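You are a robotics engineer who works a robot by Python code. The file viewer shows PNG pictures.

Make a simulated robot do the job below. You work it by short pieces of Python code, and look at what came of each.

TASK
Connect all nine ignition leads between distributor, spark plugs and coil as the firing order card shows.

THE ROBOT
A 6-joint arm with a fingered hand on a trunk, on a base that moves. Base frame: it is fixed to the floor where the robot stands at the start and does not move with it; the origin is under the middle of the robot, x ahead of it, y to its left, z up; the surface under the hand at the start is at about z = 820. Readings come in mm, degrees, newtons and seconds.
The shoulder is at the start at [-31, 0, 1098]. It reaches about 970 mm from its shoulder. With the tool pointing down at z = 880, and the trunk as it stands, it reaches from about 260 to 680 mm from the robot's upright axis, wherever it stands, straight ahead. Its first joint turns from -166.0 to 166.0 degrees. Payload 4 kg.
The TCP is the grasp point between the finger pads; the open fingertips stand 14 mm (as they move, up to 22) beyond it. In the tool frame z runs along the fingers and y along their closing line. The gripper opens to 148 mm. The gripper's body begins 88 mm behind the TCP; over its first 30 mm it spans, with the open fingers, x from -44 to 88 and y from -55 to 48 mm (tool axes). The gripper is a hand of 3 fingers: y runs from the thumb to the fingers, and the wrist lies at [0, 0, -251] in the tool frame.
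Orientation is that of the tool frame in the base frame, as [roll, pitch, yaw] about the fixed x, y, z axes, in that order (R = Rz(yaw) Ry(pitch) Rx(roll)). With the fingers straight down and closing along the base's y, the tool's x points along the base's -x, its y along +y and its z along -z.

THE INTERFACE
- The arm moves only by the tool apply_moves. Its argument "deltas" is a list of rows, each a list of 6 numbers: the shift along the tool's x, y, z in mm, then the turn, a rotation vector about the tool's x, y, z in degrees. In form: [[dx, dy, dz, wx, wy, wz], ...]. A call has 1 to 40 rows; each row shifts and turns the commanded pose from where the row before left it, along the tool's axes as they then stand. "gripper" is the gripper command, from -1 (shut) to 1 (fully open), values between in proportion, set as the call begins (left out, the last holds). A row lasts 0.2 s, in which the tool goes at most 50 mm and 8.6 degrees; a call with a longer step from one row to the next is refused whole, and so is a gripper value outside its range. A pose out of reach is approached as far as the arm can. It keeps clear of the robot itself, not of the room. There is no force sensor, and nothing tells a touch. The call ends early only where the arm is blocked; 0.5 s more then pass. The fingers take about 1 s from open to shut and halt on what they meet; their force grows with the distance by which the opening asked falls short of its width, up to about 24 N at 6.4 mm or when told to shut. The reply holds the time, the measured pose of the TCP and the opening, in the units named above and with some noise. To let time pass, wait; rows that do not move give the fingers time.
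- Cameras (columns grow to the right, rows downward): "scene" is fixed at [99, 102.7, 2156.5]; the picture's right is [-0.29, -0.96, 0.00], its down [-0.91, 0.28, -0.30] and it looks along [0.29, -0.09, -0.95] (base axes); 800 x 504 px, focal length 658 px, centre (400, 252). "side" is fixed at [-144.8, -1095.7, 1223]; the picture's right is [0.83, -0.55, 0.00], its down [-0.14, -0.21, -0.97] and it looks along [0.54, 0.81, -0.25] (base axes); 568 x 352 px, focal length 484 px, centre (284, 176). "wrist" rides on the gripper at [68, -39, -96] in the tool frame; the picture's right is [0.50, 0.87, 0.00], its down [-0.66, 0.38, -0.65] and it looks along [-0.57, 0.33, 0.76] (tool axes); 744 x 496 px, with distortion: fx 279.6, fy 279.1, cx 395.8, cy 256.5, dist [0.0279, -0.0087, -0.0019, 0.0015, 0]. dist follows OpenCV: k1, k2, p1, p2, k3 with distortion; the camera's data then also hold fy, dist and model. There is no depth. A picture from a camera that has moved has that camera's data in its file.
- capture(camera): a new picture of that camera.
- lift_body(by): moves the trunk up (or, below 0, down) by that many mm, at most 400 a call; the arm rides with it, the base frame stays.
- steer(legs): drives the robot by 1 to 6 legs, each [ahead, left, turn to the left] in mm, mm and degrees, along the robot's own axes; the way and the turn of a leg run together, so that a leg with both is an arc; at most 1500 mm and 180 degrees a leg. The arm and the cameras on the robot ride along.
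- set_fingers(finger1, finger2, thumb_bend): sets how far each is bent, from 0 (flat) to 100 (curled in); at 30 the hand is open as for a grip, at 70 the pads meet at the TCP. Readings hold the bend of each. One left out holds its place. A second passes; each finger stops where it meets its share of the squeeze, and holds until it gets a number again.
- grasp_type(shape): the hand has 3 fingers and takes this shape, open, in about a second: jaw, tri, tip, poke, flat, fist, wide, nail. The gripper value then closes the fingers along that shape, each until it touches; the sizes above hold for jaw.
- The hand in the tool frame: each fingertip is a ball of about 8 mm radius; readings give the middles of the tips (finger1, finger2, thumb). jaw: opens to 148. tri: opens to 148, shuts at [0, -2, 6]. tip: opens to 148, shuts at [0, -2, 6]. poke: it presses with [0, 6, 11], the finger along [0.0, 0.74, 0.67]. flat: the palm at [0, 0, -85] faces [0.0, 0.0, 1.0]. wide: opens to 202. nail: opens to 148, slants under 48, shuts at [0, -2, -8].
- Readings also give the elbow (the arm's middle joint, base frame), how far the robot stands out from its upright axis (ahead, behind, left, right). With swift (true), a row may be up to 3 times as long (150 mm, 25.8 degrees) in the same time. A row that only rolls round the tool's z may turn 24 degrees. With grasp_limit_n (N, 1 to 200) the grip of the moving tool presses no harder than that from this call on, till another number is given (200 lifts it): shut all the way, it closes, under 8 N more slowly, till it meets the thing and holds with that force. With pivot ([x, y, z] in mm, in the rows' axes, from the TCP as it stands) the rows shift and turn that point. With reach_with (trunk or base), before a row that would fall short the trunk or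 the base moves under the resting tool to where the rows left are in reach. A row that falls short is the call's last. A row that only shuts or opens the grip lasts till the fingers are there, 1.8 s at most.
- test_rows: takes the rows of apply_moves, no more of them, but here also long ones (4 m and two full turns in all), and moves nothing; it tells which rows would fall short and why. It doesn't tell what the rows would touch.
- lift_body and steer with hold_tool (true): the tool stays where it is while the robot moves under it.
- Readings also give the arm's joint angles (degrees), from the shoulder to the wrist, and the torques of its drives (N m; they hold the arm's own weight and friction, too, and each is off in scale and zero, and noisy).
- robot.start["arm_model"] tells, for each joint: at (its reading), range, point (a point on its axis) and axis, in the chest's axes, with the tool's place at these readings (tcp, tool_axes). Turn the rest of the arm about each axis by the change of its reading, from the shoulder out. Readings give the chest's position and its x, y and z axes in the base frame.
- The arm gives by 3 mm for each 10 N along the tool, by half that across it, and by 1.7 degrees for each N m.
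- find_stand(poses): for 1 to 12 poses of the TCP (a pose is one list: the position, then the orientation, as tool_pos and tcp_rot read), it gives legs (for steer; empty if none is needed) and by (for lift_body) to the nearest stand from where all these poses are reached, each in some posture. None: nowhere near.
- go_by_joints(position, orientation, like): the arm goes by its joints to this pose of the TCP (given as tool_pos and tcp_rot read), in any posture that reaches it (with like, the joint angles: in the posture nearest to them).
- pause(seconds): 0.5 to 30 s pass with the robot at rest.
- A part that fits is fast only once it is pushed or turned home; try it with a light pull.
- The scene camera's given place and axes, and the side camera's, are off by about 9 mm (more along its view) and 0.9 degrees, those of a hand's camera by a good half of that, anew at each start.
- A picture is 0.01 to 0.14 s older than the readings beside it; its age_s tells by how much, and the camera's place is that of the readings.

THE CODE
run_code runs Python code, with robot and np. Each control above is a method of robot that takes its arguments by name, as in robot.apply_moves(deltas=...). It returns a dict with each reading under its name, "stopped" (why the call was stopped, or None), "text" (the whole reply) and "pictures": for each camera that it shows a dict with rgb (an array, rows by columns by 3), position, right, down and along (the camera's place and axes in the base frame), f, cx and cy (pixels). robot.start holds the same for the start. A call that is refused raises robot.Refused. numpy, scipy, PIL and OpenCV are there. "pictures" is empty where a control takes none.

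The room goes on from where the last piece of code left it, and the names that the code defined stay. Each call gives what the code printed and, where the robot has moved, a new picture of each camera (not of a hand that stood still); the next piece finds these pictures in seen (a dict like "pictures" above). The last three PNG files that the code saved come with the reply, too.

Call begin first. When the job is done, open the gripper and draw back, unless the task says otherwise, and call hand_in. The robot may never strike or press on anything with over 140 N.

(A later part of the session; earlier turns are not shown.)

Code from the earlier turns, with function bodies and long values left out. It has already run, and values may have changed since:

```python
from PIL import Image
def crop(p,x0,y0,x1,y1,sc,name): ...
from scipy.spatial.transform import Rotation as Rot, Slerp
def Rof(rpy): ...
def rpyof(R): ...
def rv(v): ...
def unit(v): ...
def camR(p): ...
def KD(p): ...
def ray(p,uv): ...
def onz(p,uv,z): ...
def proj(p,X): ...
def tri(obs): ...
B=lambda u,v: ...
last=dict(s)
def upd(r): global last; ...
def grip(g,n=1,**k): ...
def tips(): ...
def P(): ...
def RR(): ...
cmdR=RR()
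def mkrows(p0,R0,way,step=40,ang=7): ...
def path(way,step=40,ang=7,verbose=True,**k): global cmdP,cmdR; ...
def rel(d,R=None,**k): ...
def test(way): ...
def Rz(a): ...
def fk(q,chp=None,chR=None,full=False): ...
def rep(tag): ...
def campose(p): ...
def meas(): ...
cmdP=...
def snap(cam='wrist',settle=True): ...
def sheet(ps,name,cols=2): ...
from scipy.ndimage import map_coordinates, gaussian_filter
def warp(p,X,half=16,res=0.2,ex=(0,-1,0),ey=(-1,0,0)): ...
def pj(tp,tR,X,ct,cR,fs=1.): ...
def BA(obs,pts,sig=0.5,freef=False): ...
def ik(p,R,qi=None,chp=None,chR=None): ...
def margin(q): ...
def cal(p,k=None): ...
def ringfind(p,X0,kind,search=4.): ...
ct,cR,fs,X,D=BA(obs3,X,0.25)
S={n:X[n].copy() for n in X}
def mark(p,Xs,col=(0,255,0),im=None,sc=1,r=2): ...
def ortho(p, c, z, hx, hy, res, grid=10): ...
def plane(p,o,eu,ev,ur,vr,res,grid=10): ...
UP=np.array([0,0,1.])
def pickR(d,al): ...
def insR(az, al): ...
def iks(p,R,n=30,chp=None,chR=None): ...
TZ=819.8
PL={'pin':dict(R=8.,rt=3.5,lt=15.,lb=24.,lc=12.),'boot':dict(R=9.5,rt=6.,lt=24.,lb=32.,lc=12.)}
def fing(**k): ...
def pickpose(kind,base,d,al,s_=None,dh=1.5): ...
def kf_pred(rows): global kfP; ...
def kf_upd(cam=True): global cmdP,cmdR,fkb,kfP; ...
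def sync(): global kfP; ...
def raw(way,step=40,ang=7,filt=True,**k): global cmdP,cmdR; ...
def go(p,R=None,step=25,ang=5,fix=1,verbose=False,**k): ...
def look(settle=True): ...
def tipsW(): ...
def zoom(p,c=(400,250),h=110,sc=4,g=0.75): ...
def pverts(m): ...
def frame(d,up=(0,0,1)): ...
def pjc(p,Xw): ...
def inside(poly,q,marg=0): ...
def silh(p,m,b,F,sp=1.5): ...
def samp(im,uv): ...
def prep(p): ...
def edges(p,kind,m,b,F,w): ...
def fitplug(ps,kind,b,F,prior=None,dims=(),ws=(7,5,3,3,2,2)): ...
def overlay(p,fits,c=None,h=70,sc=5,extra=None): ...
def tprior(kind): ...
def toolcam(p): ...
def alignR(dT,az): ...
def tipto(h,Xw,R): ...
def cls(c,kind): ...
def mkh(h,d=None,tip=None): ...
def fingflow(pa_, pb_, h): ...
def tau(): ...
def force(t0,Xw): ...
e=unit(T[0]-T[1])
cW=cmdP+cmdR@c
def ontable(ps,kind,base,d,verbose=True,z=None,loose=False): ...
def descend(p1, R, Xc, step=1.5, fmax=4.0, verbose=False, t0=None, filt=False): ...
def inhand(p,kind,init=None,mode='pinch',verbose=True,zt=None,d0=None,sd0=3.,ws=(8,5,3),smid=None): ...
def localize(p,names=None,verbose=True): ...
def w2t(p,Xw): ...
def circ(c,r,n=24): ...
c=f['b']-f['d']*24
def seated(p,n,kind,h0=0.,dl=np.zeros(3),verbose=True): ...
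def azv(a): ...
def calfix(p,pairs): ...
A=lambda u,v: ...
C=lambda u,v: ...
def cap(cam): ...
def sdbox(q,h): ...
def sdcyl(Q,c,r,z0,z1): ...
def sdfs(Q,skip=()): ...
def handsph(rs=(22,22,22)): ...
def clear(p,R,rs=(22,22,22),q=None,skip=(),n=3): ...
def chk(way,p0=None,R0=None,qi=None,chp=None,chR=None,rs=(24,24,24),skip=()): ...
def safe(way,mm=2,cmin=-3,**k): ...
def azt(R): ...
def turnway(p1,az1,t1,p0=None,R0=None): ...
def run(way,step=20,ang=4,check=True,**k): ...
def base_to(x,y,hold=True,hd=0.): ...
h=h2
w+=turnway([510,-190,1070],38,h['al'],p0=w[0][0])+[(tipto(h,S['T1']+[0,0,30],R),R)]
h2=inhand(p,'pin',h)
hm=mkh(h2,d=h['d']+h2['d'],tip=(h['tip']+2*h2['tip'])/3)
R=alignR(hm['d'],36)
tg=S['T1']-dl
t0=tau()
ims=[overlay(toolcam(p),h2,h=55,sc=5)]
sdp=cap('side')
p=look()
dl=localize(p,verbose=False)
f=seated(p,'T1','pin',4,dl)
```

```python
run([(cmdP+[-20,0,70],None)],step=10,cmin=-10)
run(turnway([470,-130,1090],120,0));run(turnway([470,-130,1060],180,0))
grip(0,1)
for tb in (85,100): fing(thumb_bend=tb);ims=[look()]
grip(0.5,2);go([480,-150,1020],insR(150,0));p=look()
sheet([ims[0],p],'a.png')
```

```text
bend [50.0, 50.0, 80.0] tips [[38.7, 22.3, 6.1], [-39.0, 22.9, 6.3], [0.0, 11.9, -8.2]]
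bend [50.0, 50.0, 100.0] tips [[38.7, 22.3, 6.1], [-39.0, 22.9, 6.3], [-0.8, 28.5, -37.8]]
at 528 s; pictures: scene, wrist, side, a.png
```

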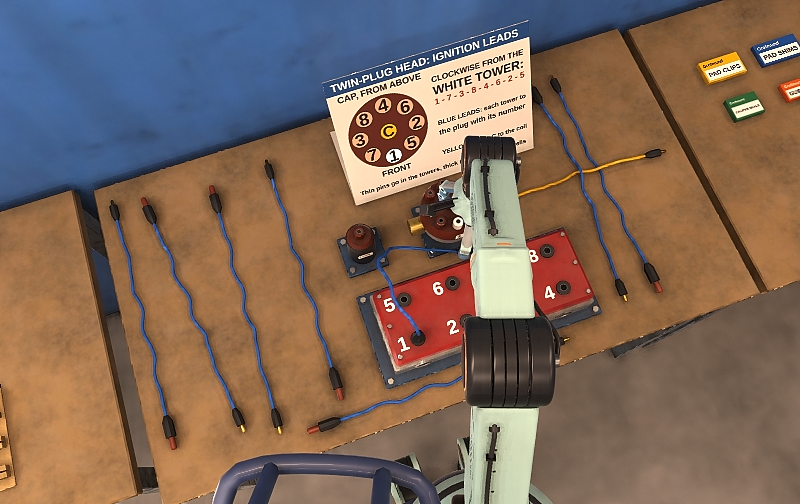

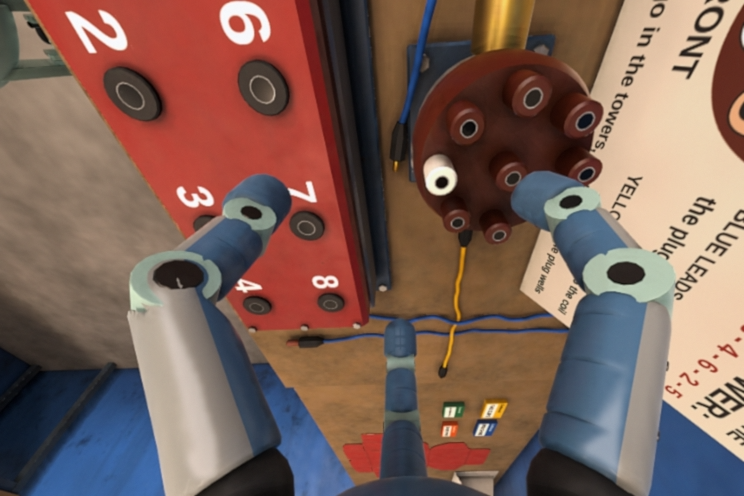

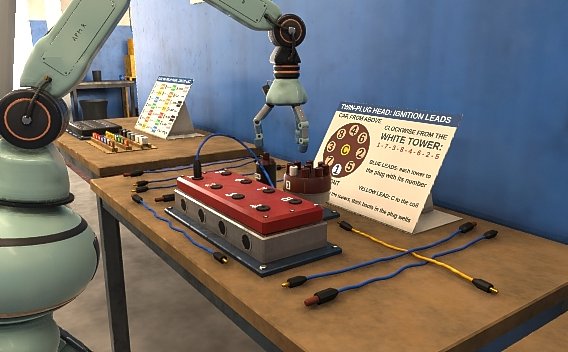

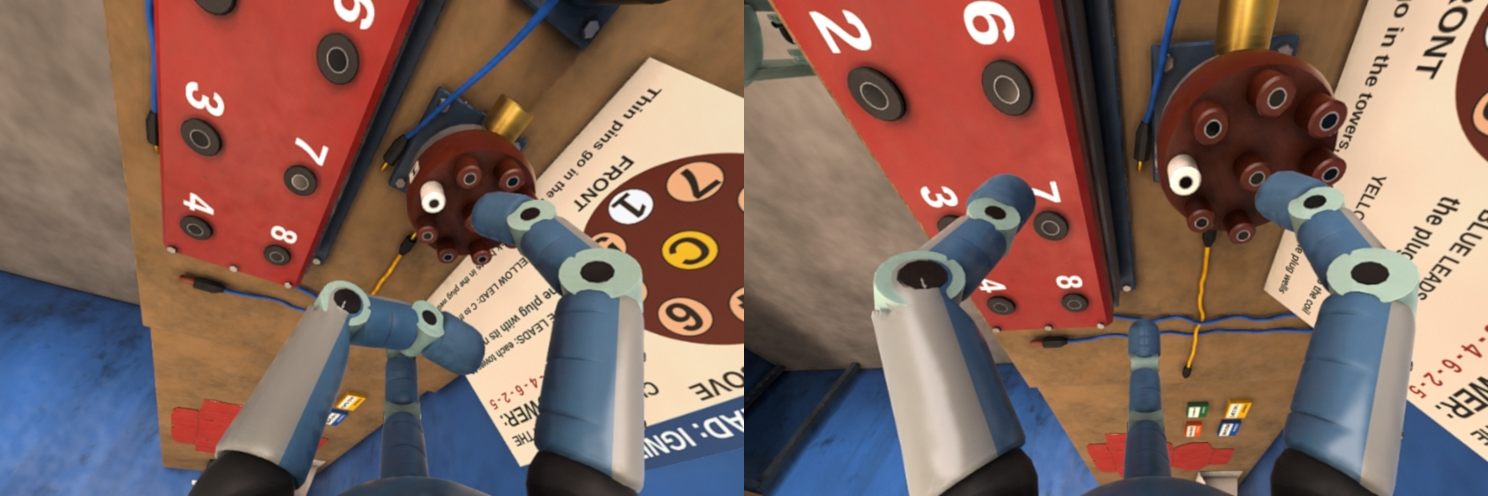

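```python
def bluemask(p,yellow=False):
    c=p['rgb'].astype(float);r,g,b=c[...,0],c[...,1],c[...,2]
    return np.clip((g-b-40)/60,0,1)*(r>150) if yellow else np.clip((b-r-15)/60,0,1)
def alongray(pa_,uv,others,z0=822,z1=1120,yellow=False):
    o,d=ray(pa_,uv);zs=np.arange(z0,z1,1.);Q=o+d[None]*((zs-o[2])/d[2])[:,None];sc_=np.ones(len(zs))
    for q in others:
        u=proj(q,Q);sc_*=map_coordinates(gaussian_filter(bluemask(q,yellow),0.7),[u[:,1],u[:,0]],order=1)
    pk=[i for i in range(1,len(zs)-1) if sc_[i]>=sc_[i-1] and sc_[i]>sc_[i+1] and sc_[i]>0.05]
    return [(Q[i].round(0).tolist(),round(float(sc_[i]),2)) for i in pk]
run(turnway([470,-60,1090],150,0));go([450,110,1080],insR(170,0));pw=look()
ps=cap('scene');pd=cap('side')
sheet([zoom(dict(rgb=s_['rgb']),c_,80,4,1) for s_,c_ in ((ps,(410,280)),(pd,(240,165)))],'a.png')
```

```text
at 532 s; pictures: scene, wrist, side, a.png
```

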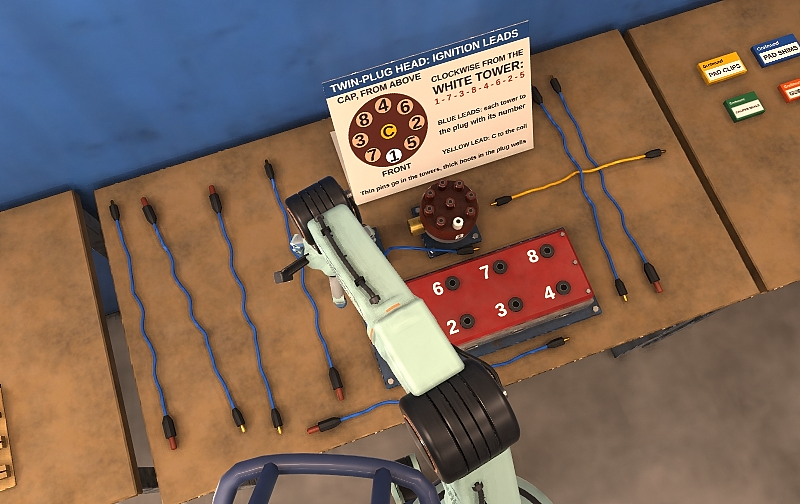

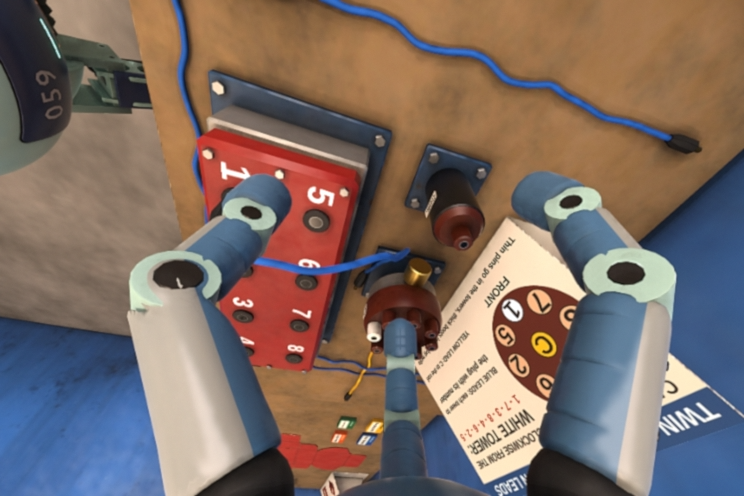

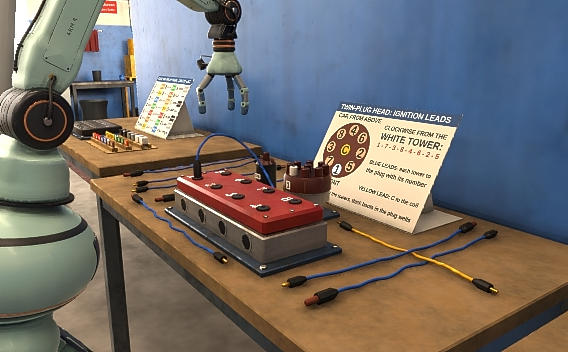

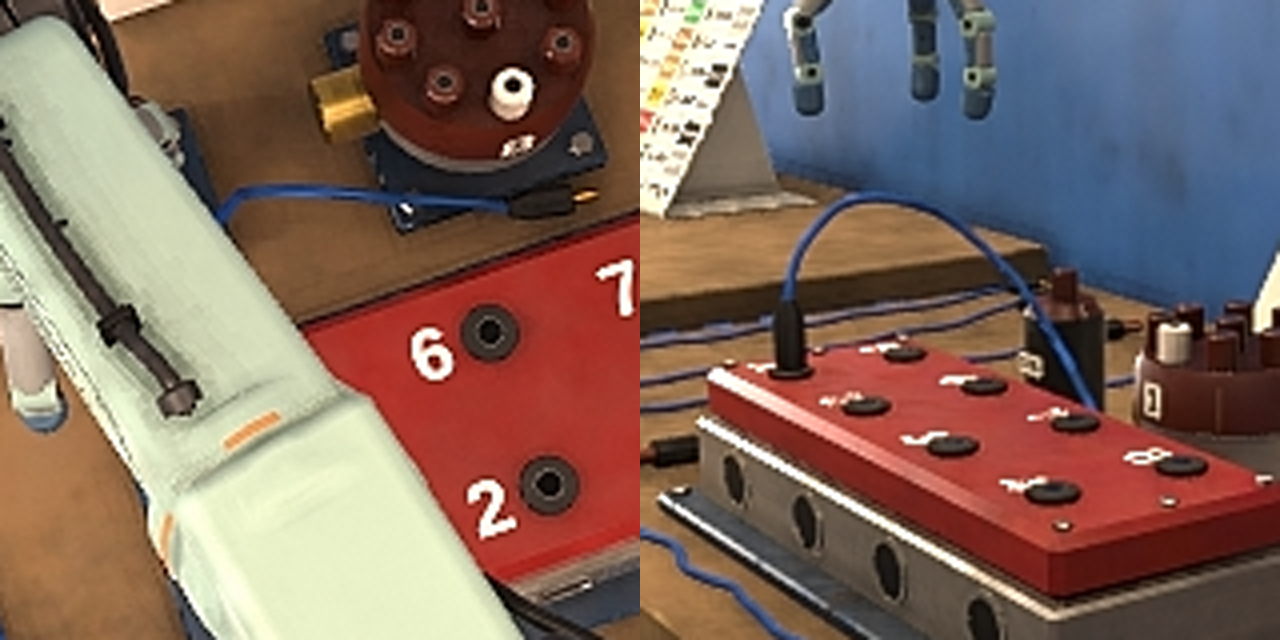

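```python
def alongray(pa_,uv,others,t0=1000,t1=1700,yellow=False):
    o,d=ray(pa_,uv);ts=np.arange(t0,t1,1.);Q=o+d[None]*ts[:,None];sc_=np.ones(len(ts))*(Q[:,2]>820)
    for q in others:
        u=proj(q,Q);sc_*=map_coordinates(gaussian_filter(bluemask(q,yellow),1.5),[u[:,1],u[:,0]],order=1)*(((Q-q['position'])@q['along'])>30)
    pk=[i for i in range(1,len(ts)-1) if sc_[i]>=sc_[i-1] and sc_[i]>sc_[i+1] and sc_[i]>0.5]
    return [(Q[i].round(0).tolist(),round(float(sc_[i]),2)) for i in pk]
Zs=lambda u,v:(160+(u-640+.5)/4-.5,85+(v+.5)/4-.5)
for q in [(880,196),(940,215),(985,252),(1020,290),(1050,332),(1080,385)]: print(q,alongray(pd,Zs(*q),[pw],1100,1400))
```

```text
(880, 196) [([395.0, 31.0, 1023.0], 0.98)]
(940, 215) [([440.0, 36.0, 1005.0], 0.98)]
(985, 252) [([469.0, 29.0, 979.0], 1.0)]
(1020, 290) [([487.0, 14.0, 953.0], 0.97)]
(1050, 332) [([498.0, -7.0, 927.0], 0.89)]
(1080, 385) [([505.0, -33.0, 895.0], 0.98)]
at 532 s; pictures: none, as the robot has not moved
```

```python
grip(-0.25,2)
run(turnway([452,33,1070],90,0),rs=(35,35,35))
run([([452,33,975],None)],step=10,rs=(35,35,35));p=look();ims=[p]
grip(-0.95,2);p=look();ims.append(p);print(last['fingertips'])
run([([455,40,1020],None),([465,70,1070],None)],step=8,rs=(8,8,8));print(last['joint torques'])
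sheet(ims,'a.png')
```

```text
[[6.1, 3.0, 5.2], [-6.6, 2.3, 5.1], [0.0, -7.9, 4.6]]
[-1.43, -13.85, -0.25, -6.94, 0.59, -1.29, -0.02]
at 549 s; pictures: scene, wrist, side, a.png
```

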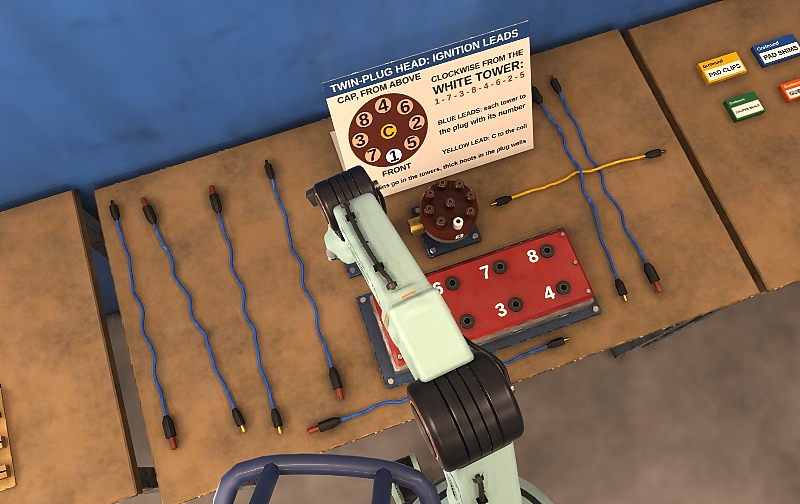

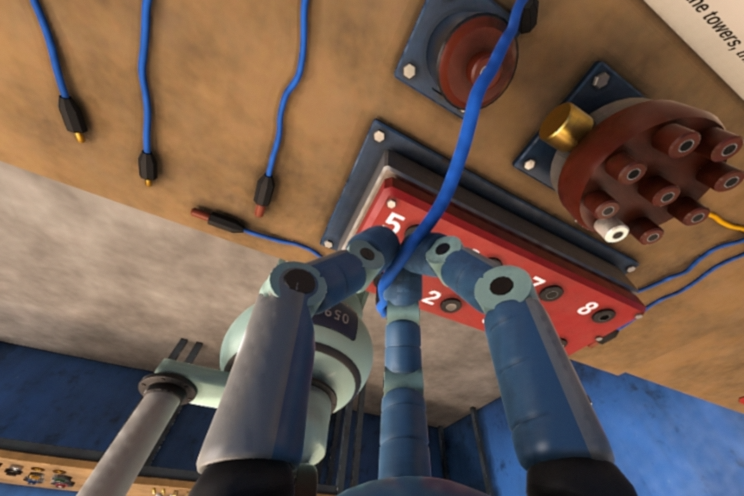

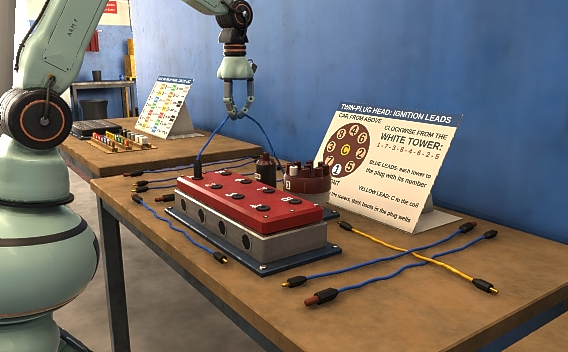

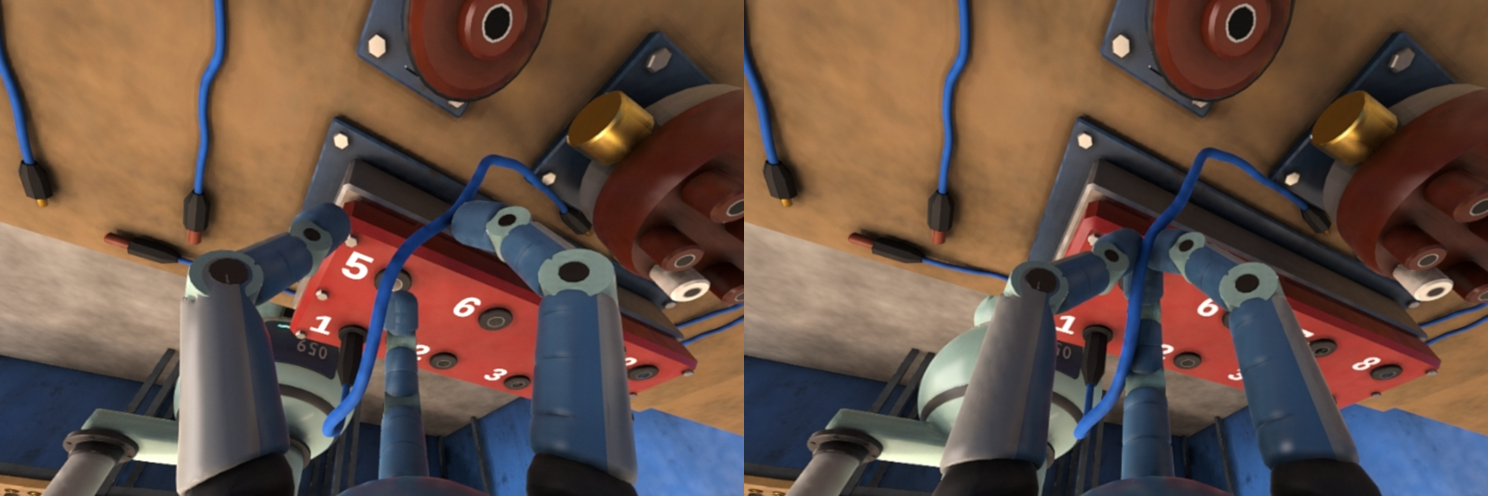

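```python
for q in ([440,90,1120],[425,140,1150],[420,200,1150]):
    run([(q,None)],step=8,rs=(8,8,8));print(last['joint torques'])
crop(cap('side'),150,30,330,210,4,'a.png')
```

```text
[-1.88, -13.1, -0.19, -7.42, 0.78, -1.21, -0.02]
[0.02, -10.99, -0.23, -5.0, 0.2, -0.06, -0.08]
[-1.18, -11.91, -0.18, -5.15, 0.2, 0.0, -0.05]
at 558 s; pictures: scene, wrist, side, a.png
```

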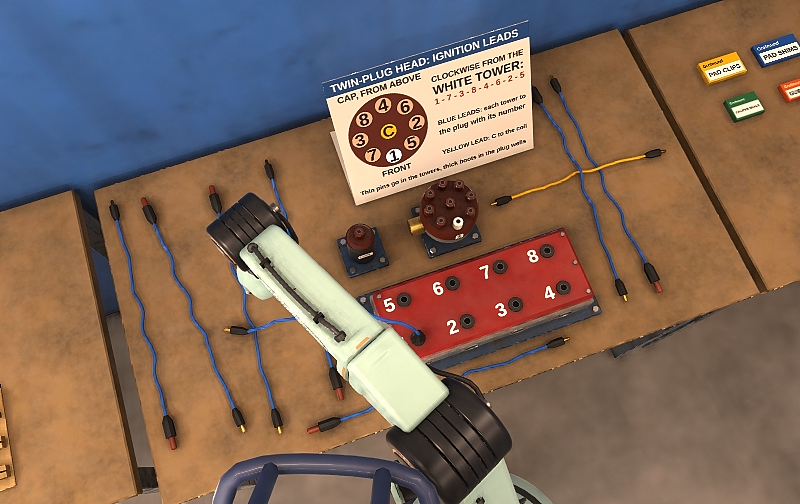

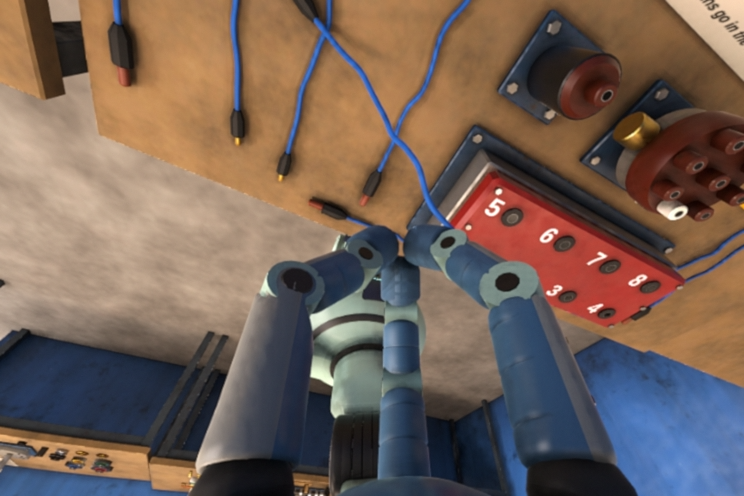

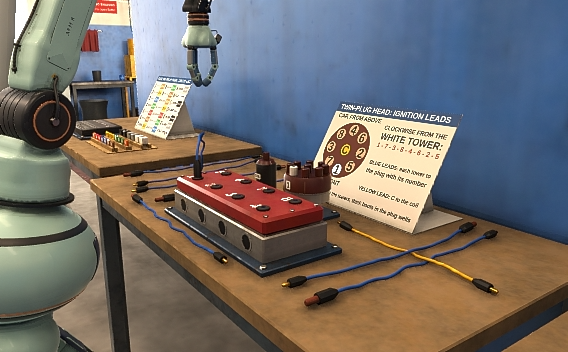

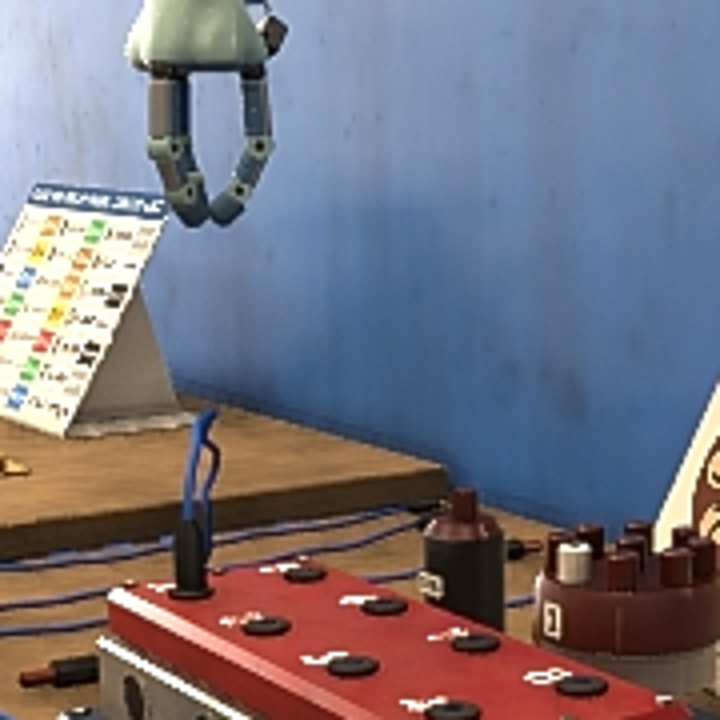

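```python
grip(0.5,2)
run(turnway([340,-30,1080],230,0));go([325,-30,1060],insR(250,10));p=look();dl=localize(p);f=seated(p,'w1','boot',0,dl);ims=[overlay(p,f,h=40,sc=5)]
run([([340,-30,1110],None)]);run(turnway([450,330,1090],150,0));run(turnway([455,350,930],120,0));go(cmdP,None,fix=1);p=look()
ims.append(ortho(p,(450,340),TZ+8,50,70,0.25,20)[:400]);Image.fromarray(np.hstack(ims)).save('a.png')
```

```text
rings [('w2', [0.1, 0.0])] -> true minus believed [-0.12 -0.05 -0.04]
w1 gap -1.4 dir [-0.04 -0.03 -1.  ] 45 101
at 583 s; pictures: scene, wrist, side, a.png
```

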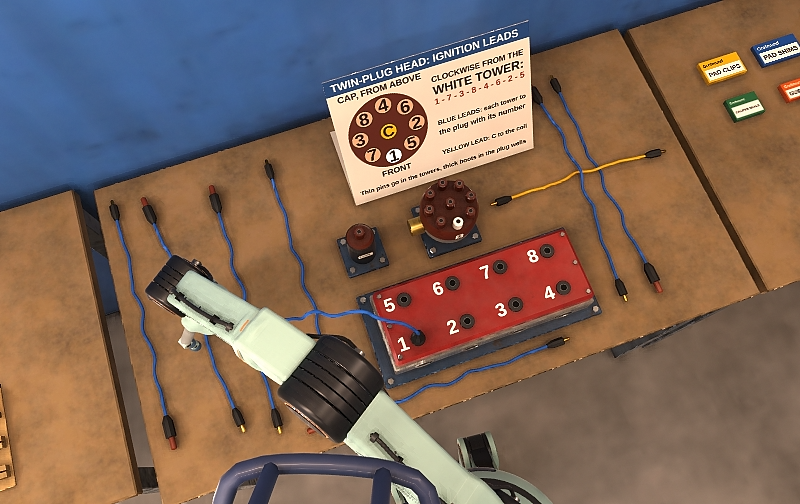

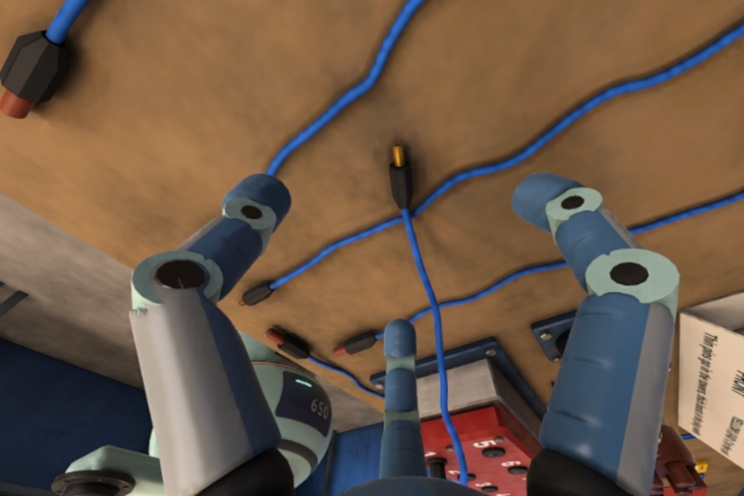

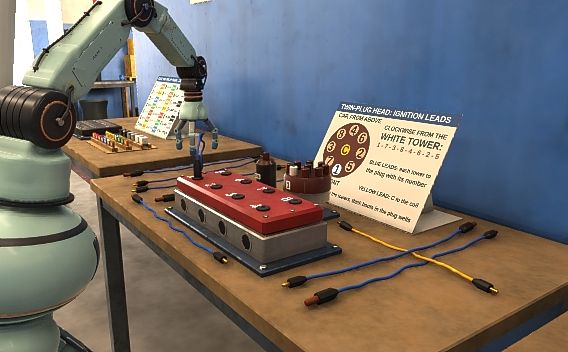

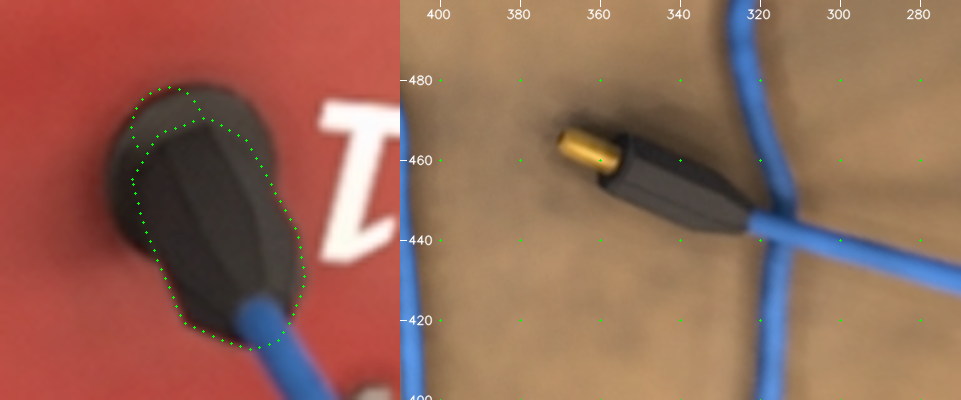

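```python
def handsph(rs=(22,22,22)):
    Q=[];
    for r,a in zip(rs,(30,150,270)):
        e=azv(a);pts_=[(r,6),(min(r+17,r*0.55+26),-12-(r-20)*0.06),(51+(r-20)*0.35,-42),(38,-88)] if r>0 else [(-28,-38),(-8,-26),(27,-38),(38,-88)]
        for i,(rad,n) in enumerate(((8,4),(8.7,4),(9.5,5))):
            for t in np.arange(n)/n:
                Q.append([*(e*(pts_[i][0]*(1-t)+pts_[i+1][0]*t)+UP*(pts_[i][1]*(1-t)+pts_[i+1][1]*t)),rad])
        Q.append([*(e*28-UP*107),26])
    Q+=[[0,0,-120,38],[0,0,-150,36],[0,0,-185,38],[0,0,-215,42],[80,-48,-106,24],[60,-35,-125,18]]
    return np.array(Q)
f=ontable(p,'pin',(459,355),(.4,.92))
al=55;pp,Rp=pickpose('pin',f['b'],f['d'],al,s_=18.5,dh=2.2);az,t=azt(Rp)
fing(finger1=61.5,finger2=61.5,thumb_bend=100)
RS=(23,23,-1)
run(turnway(pp+[0,0,70],az,t),rs=RS);run([(pp+[0,0,22],Rp)],step=10,rs=RS);go(pp+[0,0,12],Rp,step=3,fix=1);p=look()
f=ontable(p,'pin',f['b'],f['d']);ims=[overlay(p,f,c=(400,250),h=70,sc=3)]
pp,Rp=pickpose('pin',f['b'],f['d'],al,s_=18.5,dh=2.2)
go(pp+[0,0,8],Rp,step=2,fix=0);go(pp+[0,0,6],Rp,step=2,fix=0)
print(descend(pp,Rp,pp,step=1,fmax=2.5),tipsW())
fing(finger1=70,finger2=70);print(tipsW())
p=look();ims.append(zoom(p,(400,250),70,3))
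go(cmdP+[0,0,15],None,step=2.5,fix=0);p=look();print(last['fingertips'])
ims.append(zoom(p,(400,250),70,3));sheet(ims,'a.png',3)
```

```text
on table [460.24 356.78 827.76] [0.41 0.91 0.01] roll -5 95 114 0.30
bend [61.0, 61.0, 74.0] tips [[22.1, 12.8, 5.8], [-21.7, 13.2, 5.6], [0.2, 6.5, -13.8]]
on table [459.77 358.38 827.84] [ 0.38  0.93 -0.01] roll -15 52 153 0.29
(True, array([ 0.34,  1.06, -0.38])) [[473.19 330.73 828.58]
 [432.28 348.01 828.43]
 [437.99 303.92 855.7 ]]
bend [66.0, 64.0, 100.0] tips [[13.1, 4.3, 8.9], [-16.3, 7.0, 10.2], [0.5, 27.5, -38.0]]
[[467.06 341.61 830.59]
 [439.3  351.41 827.98]
 [437.99 303.92 855.7 ]]
[[13.1, 4.3, 8.9], [-14.3, 7.3, 10.0], [0.5, 27.5, -38.0]]
at 601 s; pictures: scene, wrist, side, a.png
```

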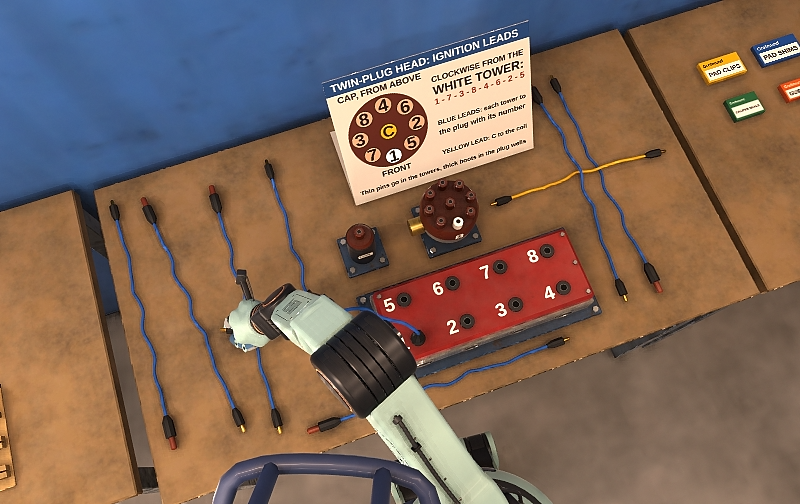

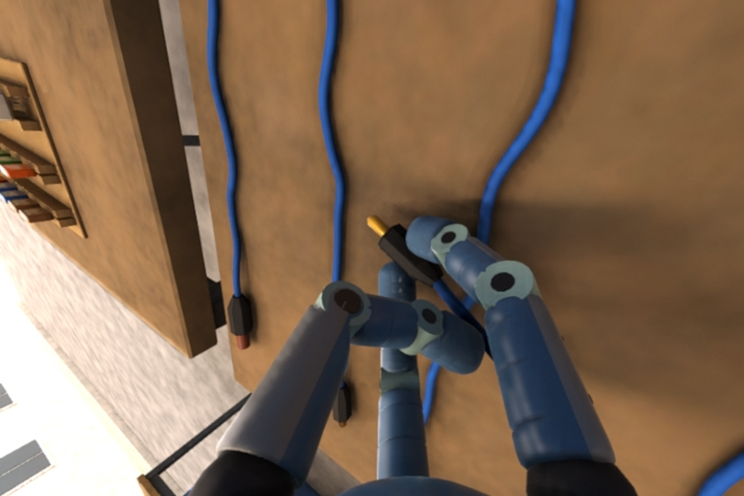

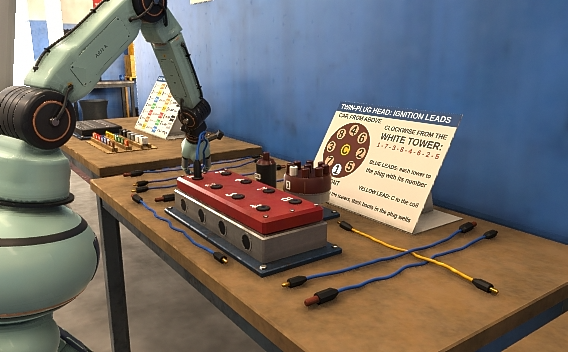

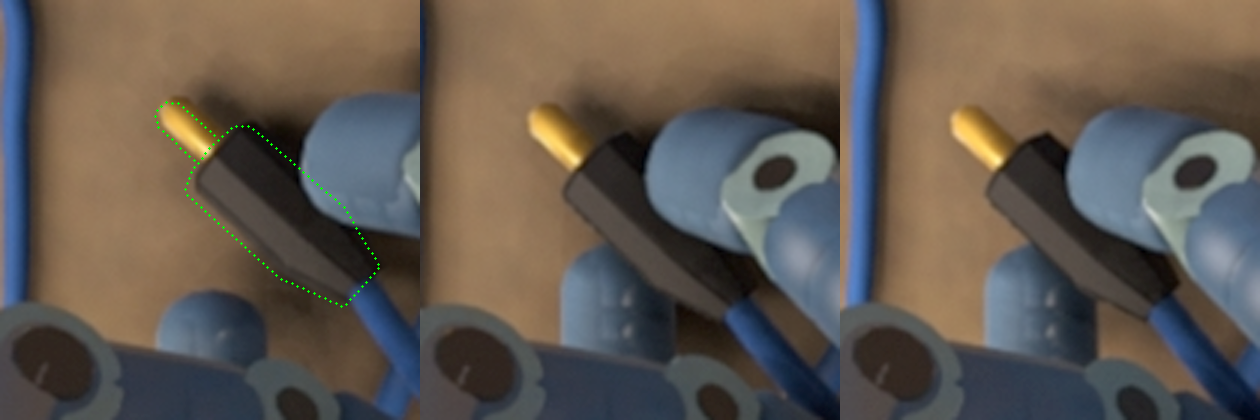

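```python
def cls(c,kind):
    r,g,b=c[...,0],c[...,1],c[...,2];mx=c.max(-1);mn=c.min(-1)
    body=(mx<135)&(mx-mn<0.22*mx+7)&(b<r+9)
    tip=((r>1.33*g)&(g>b-6)&(r>45)&(r<2.5*g)) if kind=='boot' else ((r>b*1.75)&(g>0.55*r)&(r>50)|(mx>235)&(r>b+15))
    fin=(b>r+8)|(g>r+3)
    return body,tip,fin
PL['pin'].update(rt=3.3,lt=14.3)
def inhand(p,kind,init=None,mode='pinch',verbose=True,zt=None,d0=None,sd0=3.,ws=(8,5,3),smid=None):
    q=toolcam(p);T=p['tips'];m=PL[kind]
    if mode=='pinch' and T[2][2]<-20: mode='two'
    mid=(T[0]+T[1])/2 if mode!='tri' else T.mean(0);e=unit(T[0]-T[1])
    def prior(b,F):
        dd=F[:,2];v=mid-b;s_=-v@dd;v=v-dd*(v@dd)
        ds=np.linalg.norm(np.cross(T-b,dd),axis=1)
        if mode=='pinch': r=[(ds[0]-ds[1])/1.0,np.linalg.norm(v)/8,(ds[2]-m['R']-5.3)/1.5]
        elif mode=='two': r=[v@e/0.5,np.linalg.norm(v)/3,dd@e/0.06]
        else: r=list(v/0.6)
        if zt is not None: r.append(((p['tp']+p['tR']@(b+dd*m['lt']))[2]-zt)/0.1)
        if d0 is not None: r+=list((dd-d0)/np.radians(sd0))
        if smid is not None: r.append((s_-smid)/0.5)
        return r
    def sc_(f): return f['n']-30*f['rms']-0.5*np.sum(np.square(prior(f['b'],f['F'])))
    def tryf(L,ws):
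        out=[]
        for b,F in L:
            try: out.append(fitplug(q,kind,b,F,prior,ws=ws))
            except Exception as e: pass
        return out
    inits=[] if init is None else [(init['b'],init['F'])]
    if init is None:
        dds=[d0] if d0 is not None else [np.array([0,-np.sin(np.radians(al)),np.cos(np.radians(al))]) for al in ((20,32,44) if mode=='pinch' else (0,))]
        for dd in dds:
            for s_ in (m['lb']-14,m['lb']-10,m['lb']-6,m['lb']-2): inits.append((mid+dd*s_+([0,2,1] if mode=='pinch' else 0),frame(dd,(0,-1,0))))
    f=max(tryf(inits,ws),key=sc_)
    ax=unit(np.cross(f['b']-ct,f['d']));c=f['b']-f['d']*10;vr=unit(f['b']-ct)
    L=[(f['b'],f['F'])]+[(c+rv(ax*a)@(f['b']-c),rv(ax*a)@f['F']) for a in (-10,-5,5,10)]+[(f['b']+f['d']*a,f['F']) for a in (-2.5,2.5)]+[(f['b'],rv(vr*a)@f['F']) for a in (-5,5)]
    f=max(tryf(L,(4,3,2)),key=sc_)
    f=max(tryf([(f['b'],f['F']@rv([0,0,a])) for a in (0,15,30)],(3,2,2)),key=sc_);f['q']=q;dd=f['d'];f['mid']=mid
    v=mid-f['b'];f['s']=-v@dd;f['al']=np.degrees(np.arctan2(-dd[1],dd[2]));f['yaw']=np.degrees(np.arcsin(dd[0]));f['off']=(v-dd*(v@dd))
    if verbose: print('in hand: tip',f['tip'],'al %.1f yaw %.1f s %.1f'%(f['al'],f['yaw'],f['s']),'off',f['off'].round(1),'n',f['n'],f['N'],'rms %.2f'%f['rms'],
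        'tipd',[round(float(np.linalg.norm(np.cross(t-f['b'],dd))),1) for t in T],'| W',p['tp']+p['tR']@f['tip'],p['tR']@dd)
    return f
def dal(a): return np.array([0,-np.sin(np.radians(a)),np.cos(np.radians(a))])
h=inhand(p,'pin',d0=dal(55),sd0=8);ims=[overlay(h['q'],h,c=(400,250),h=60,sc=4)]
assert 40<h['al']<68
N=np.array([455,250,TZ]);R=insR(az,h['al']-12)
run([([440,290,900],None)],step=8,rs=(16,16,-1));run(turnway(tipto(h,N+[0,0,40],R),az,h['al']-12),step=10,ang=3,rs=(16,16,-1))
p=look();h2=inhand(p,'pin',h);ims.append(overlay(h2['q'],h2,c=(400,250),h=60,sc=4));sheet(ims,'a.png')
print(clear(tipto(h2,N,R),R,(16,16,-1)))
```

```text
in hand: tip [ -1.32 -18.95  28.65] al 53.9 yaw -1.5 s 17.0 off [-0.1 -0.5 -0.8] n 109 164 rms 0.21 tipd [13.8, 13.8, 26.5] | W [465.55 374.9  842.98] [ 0.35  0.94 -0.02]
in hand: tip [ -1.81 -18.42  29.61] al 52.1 yaw -2.0 s 17.2 off [ 0.1 -0.6 -0.8] n 91 162 rms 0.21 tipd [14.1, 13.6, 25.1] | W [452.96 249.44 859.59] [ 0.04  0.18 -0.98]
[(27.2, 'table', 'finger'), (138.9, 'coil', 'finger'), (141.3, 'head', 'finger')]
at 611 s; pictures: scene, wrist, side, a.png
```

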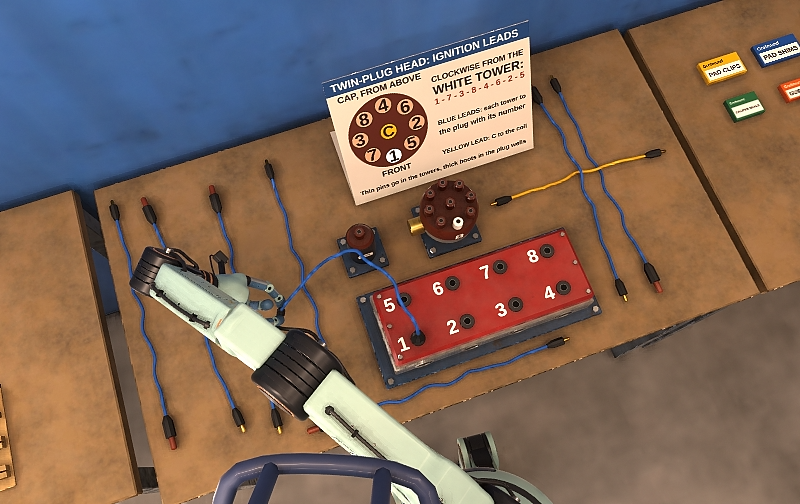

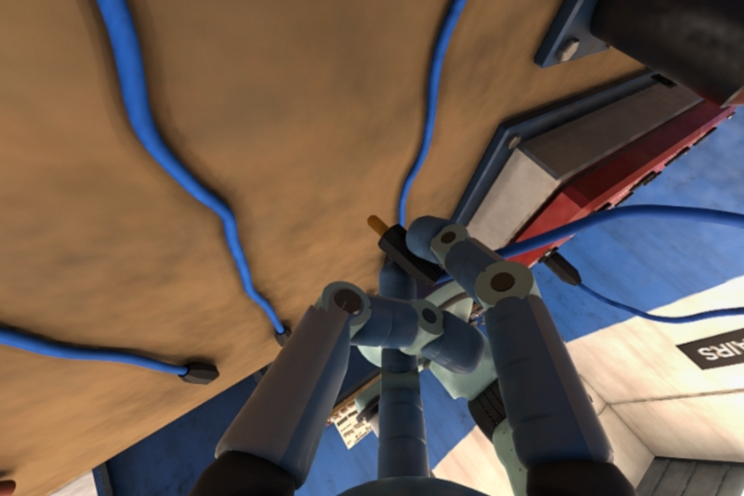

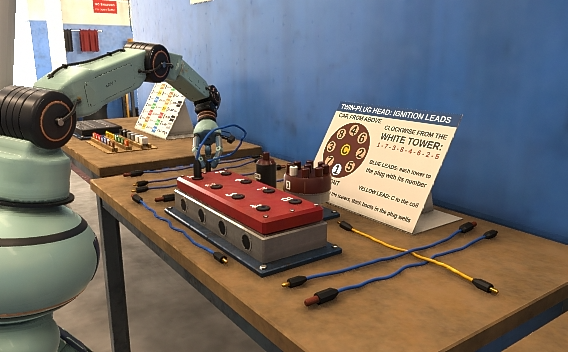

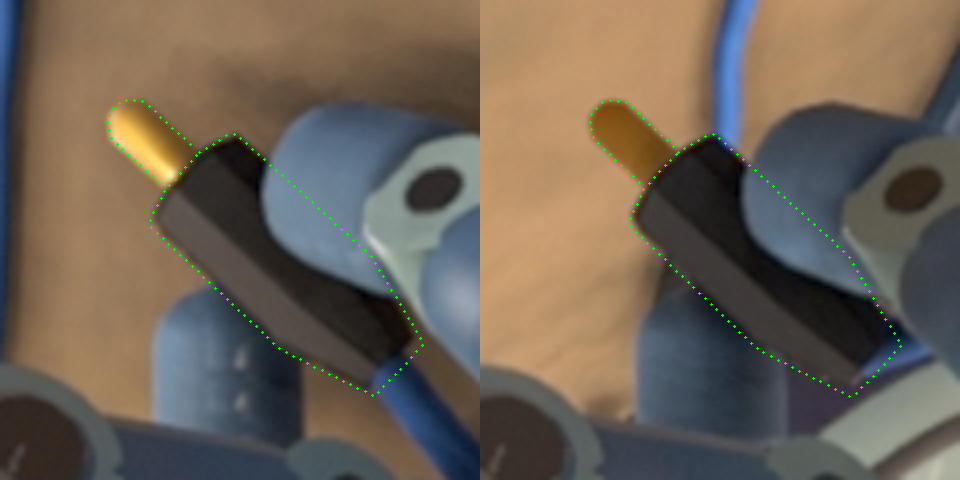

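```python
def vault(h,N,al1=0.,f0=2.5,verbose=True):
    R=cmdR.copy();az,t=azt(R)
    go(tipto(h,N+[0,0,8],R),R,step=4,fix=0);go(tipto(h,N+[0,0,5],R),R,step=1.5,fix=0);go(tipto(h,N+[0,0,3.5],R),R,step=1,fix=0)
    ok,F=descend(tipto(h,N-[0,0,5],R),R,N,step=0.8,fmax=f0,filt=True)
    tipW=cmdP+cmdR@h['tip'];print('touch',ok,F,'tip z-table %.1f'%(tipW[2]-N[2]))
    c=h['mid'];cW=cmdP+cmdR@c;rt=PL[h['kind']]['rt']*0.8;N2=tipW-(cmdR@h['d'])*rt;L=np.linalg.norm(cW-N2)
    R1=insR(az,al1);w=Rot.from_matrix(R1@cmdR.T).as_rotvec();R0=cmdR.copy();n=max(3,int(np.degrees(np.linalg.norm(w))/3.5));way=[]
    for f in np.linspace(0,1,n+1)[1:]:
        Rn=Rot.from_rotvec(w*f).as_matrix()@R0;way.append((N2+L*unit((1-f)*unit(cW-N2)+f*UP)-Rn@c,Rn))
    safe(way,rs=(16,16,-1))
    for w_ in way:
        if not raw([w_],2,1.2): raise RuntimeError('vault blocked')
    p=look();g=inhand(p,h['kind'],d0=dal(al1),sd0=10,zt=N[2],smid=h['s'])
    return g,p
h=h2;g,p=vault(h,N);ims=[overlay(g['q'],g,c=(400,250),h=60,sc=4)]
go(cmdP+[0,0,25],None,step=4,fix=0);p=look();h=inhand(p,'pin',g);ims.append(overlay(h['q'],h,c=(400,250),h=60,sc=4));sheet(ims,'a.png');print(last['fingertips'])
```

```text
touch False [-0.63 -0.69  4.58] tip z-table -1.5
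in hand: tip [-9.14 -9.14 39.26] al 33.1 yaw -12.7 s 19.8 off [ 0.5 -2.3 -1.4] n 78 140 rms 0.34 tipd [14.6, 13.1, 14.8] | W [453.57 268.13 819.95] [ 0.01  0.58 -0.81]
in hand: tip [ -4.13 -16.44  32.64] al 52.0 yaw -2.9 s 17.9 off [ 1.3 -2.2 -2.8] n 114 158 rms 0.28 tipd [15.8, 12.7, 28.7] | W [460.49 271.64 851.51] [ 0.27  0.74 -0.61]
[[12.5, 5.0, 9.9], [-14.9, 8.4, 10.2], [0.5, 27.5, -38.0]]
at 632 s; pictures: scene, wrist, side, a.png
```

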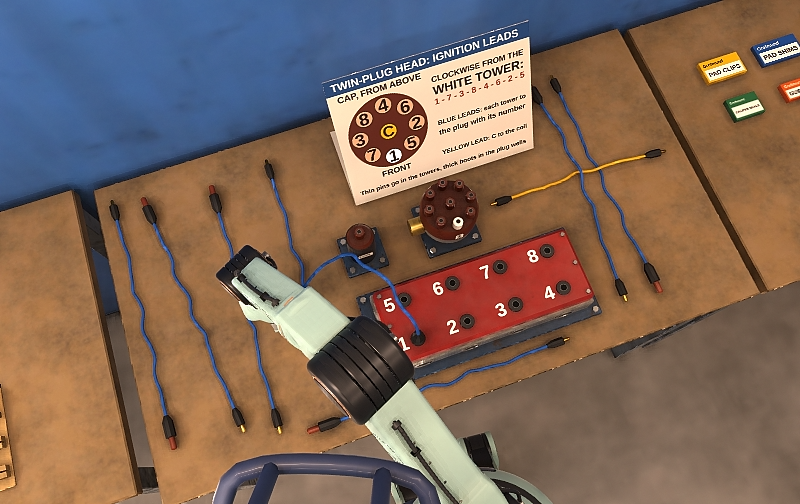

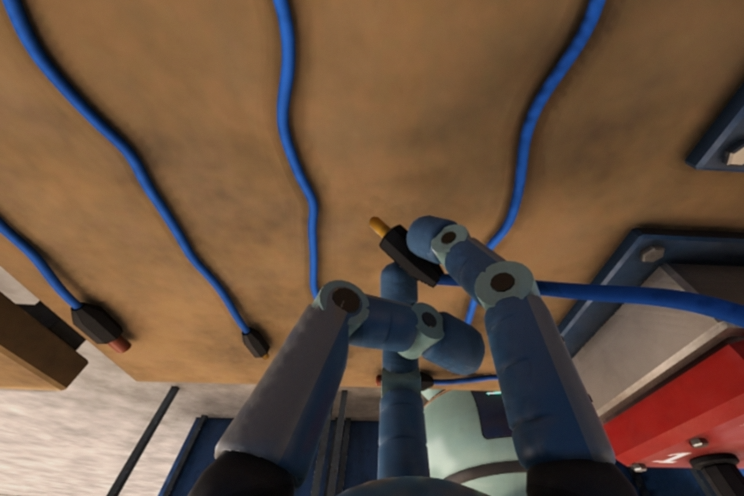

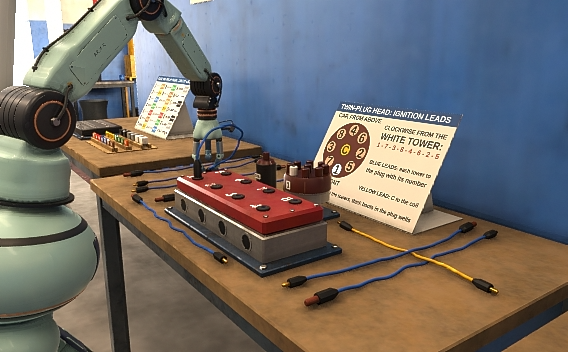

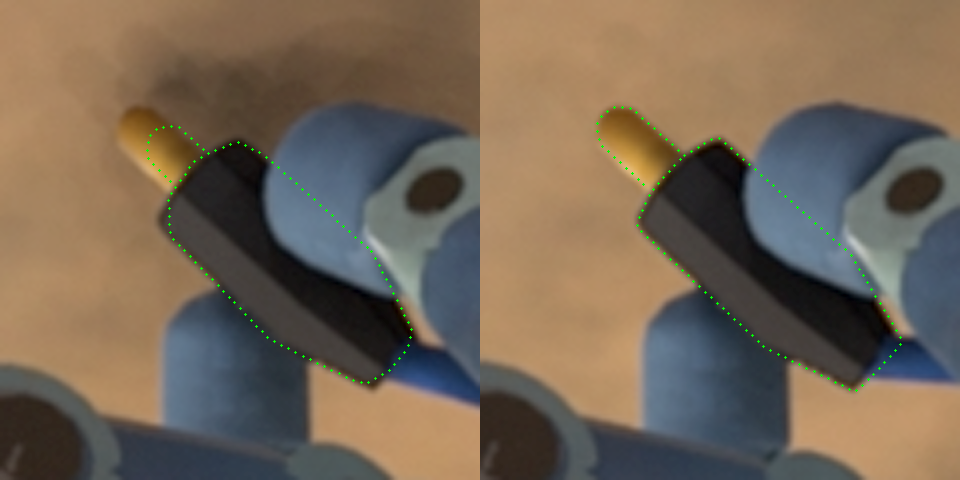

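```python
R=alignR(h['d'],az);run(turnway(tipto(h,N+[0,0,20],R),az,h['al']),step=10,ang=3,rs=(16,16,-1))
go(tipto(h,N+[0,0,8],R),R,step=4,fix=0);go(tipto(h,N+[0,0,5],R),R,step=1.5,fix=0);go(tipto(h,N+[0,0,3.5],R),R,step=1,fix=0)
t0=tau();ok,F=descend(tipto(h,N-[0,0,8],R),R,N,step=0.8,fmax=7,filt=True,verbose=True)
p=look();g=inhand(p,'pin',h,zt=TZ);ims=[overlay(g['q'],g,c=(400,250),h=60,sc=3)]
c=h['mid'];cW=cmdP+cmdR@c;R0=cmdR.copy();e=unit(R0@(tips()[0]-tips()[1]))
for a in range(3,22,3):
    Rn=rv(e*a)@R0;raw([(cW-Rn@c,Rn)],2,1.0);print(a,azt(cmdR)[1].round(1),force(t0,N),last['fingertips'][:2])
p=look();g=inhand(p,'pin',d0=dal(42),sd0=15);ims.append(overlay(g['q'],g,c=(400,250),h=60,sc=3));sheet(ims,'a.png')
```

```text
Traceback (most recent call last):
  File "code75", line 2, in <module>
    R=alignR(h['d'],az);run(turnway(tipto(h,N+[0,0,20],R),az,h['al']),step=10,ang=3,rs=(16,16,-1))
                        ~~~^^^^^^^^^^^^^^^^^^^^^^^^^^^^^^^^^^^^^^^^^^^^^^^^^^^^^^^^^^^^^^^^^^^^^^^
  File "code56", line 11, in run
    if check: c=safe(way,**k)
                ~~~~^^^^^^^^^
  File "code54", line 53, in safe
    if c['margin']<mm or c['err']>1 or c['jump']>35 or c['clear'][0][0]<cmin: raise RuntimeError('unsafe '+str(c))
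                                                                              ^^^^^^^^^^^^^^^^^^^^^^^^^^^^^^^^^^^^
RuntimeError: unsafe {'q': [-37.0, 83.0, 0.0, 10.0, -32.0, 125.0, 146.0], 'margin': -9.5, 'err': 7.1, 'jump': 24.5, 'clear': [(45.8, 'table', 'finger'), (139.6, 'coil', 'finger'), (144.8, 'head', 'finger')]}
at 632 s; pictures: none, as the robot has not moved
```

```python
az=140;N=np.array([470,250,TZ])
R=alignR(h['d'],az);run(turnway([460,250,900],az,10),step=10,ang=3,rs=(16,16,-1));run(turnway(tipto(h,N+[0,0,20],R),az,h['al']),step=10,ang=3,rs=(16,16,-1))
go(tipto(h,N+[0,0,8],R),R,step=4,fix=0);go(tipto(h,N+[0,0,5],R),R,step=1.5,fix=0);go(tipto(h,N+[0,0,3.5],R),R,step=1,fix=0)
t0=tau();ok,F=descend(tipto(h,N-[0,0,8],R),R,N,step=0.8,fmax=7,filt=True,verbose=True)
p=look();g=inhand(p,'pin',h,zt=TZ);ims=[overlay(g['q'],g,c=(400,250),h=60,sc=3)]
c=h['mid'];cW=cmdP+cmdR@c;R0=cmdR.copy();e=unit(R0@(tips()[0]-tips()[1]))
for a in range(3,22,3):
    Rn=rv(e*a)@R0;raw([(cW-Rn@c,Rn)],2,1.0);print(a,azt(cmdR)[1].round(1),force(t0,N),last['fingertips'][:2])
p=look();g=inhand(p,'pin',d0=dal(42),sd0=15);ims.append(overlay(g['q'],g,c=(400,250),h=60,sc=3));sheet(ims,'a.png')
```

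```text
left 10.8 [-0.03 -0.12  0.02]
 left 10.4 [ 0.7  -0.29 -0.87]
 left 9.3 [ 0.18 -0.2  -0.28]
 left 8.5 [0.1  0.1  0.27]
 left 7.8 [-0.5   0.09  0.39]
 left 7.2 [ 0.59 -0.1   0.14]
 left 6.7 [ 0.28 -0.33  1.7 ]
 left 5.8 [ 1.21 -0.47  2.85]
 left 5.2 [ 0.01 -0.02  4.67]
 left 4.2 [-0.32 -0.02  7.12]
in hand: tip [ -3.88 -14.15  29.46] al 50.6 yaw -6.5 s 15.4 off [-0.7 -0.4 -0.7] n 105 160 rms 0.17 tipd [13.1, 14.2, 26.0] | W [469.5  250.83 819.72] [-0.02 -0.06 -1.  ]
3 49.2 [-0.55 -0.34  6.89] [[13.2, 6.7, 9.5], [-14.8, 11.2, 10.7]]
6 46.2 [ 0.37 -0.44  8.1 ] [[13.2, 6.7, 9.5], [-14.8, 11.2, 10.7]]
9 43.3 [-0.04 -0.93  7.75] [[13.2, 6.7, 9.5], [-14.8, 11.2, 10.7]]
12 40.2 [-0.49 -0.89  9.06] [[13.6, 8.1, 9.9], [-14.8, 11.2, 10.7]]
15 37.2 [ 0.36 -1.31  7.22] [[13.4, 7.2, 10.7], [-14.8, 11.2, 10.7]]
18 34.2 [ 0.15 -1.4   8.89] [[13.8, 8.0, 9.6], [-14.8, 11.2, 10.7]]
21 31.2 [ 0.47 -2.09  8.31] [[13.8, 8.0, 9.6], [-14.8, 11.2, 10.7]]
in hand: tip [-3.55 -5.61 36.46] al 33.3 yaw -4.6 s 16.2 off [ 0.6 -1.5 -0.9] n 105 147 rms 0.24 tipd [15.3, 13.7, 13.4] | W [469.39 249.27 818.83] [-0.07 -0.03 -1.  ]
at 660 s; pictures: scene, wrist, side, a.png
```

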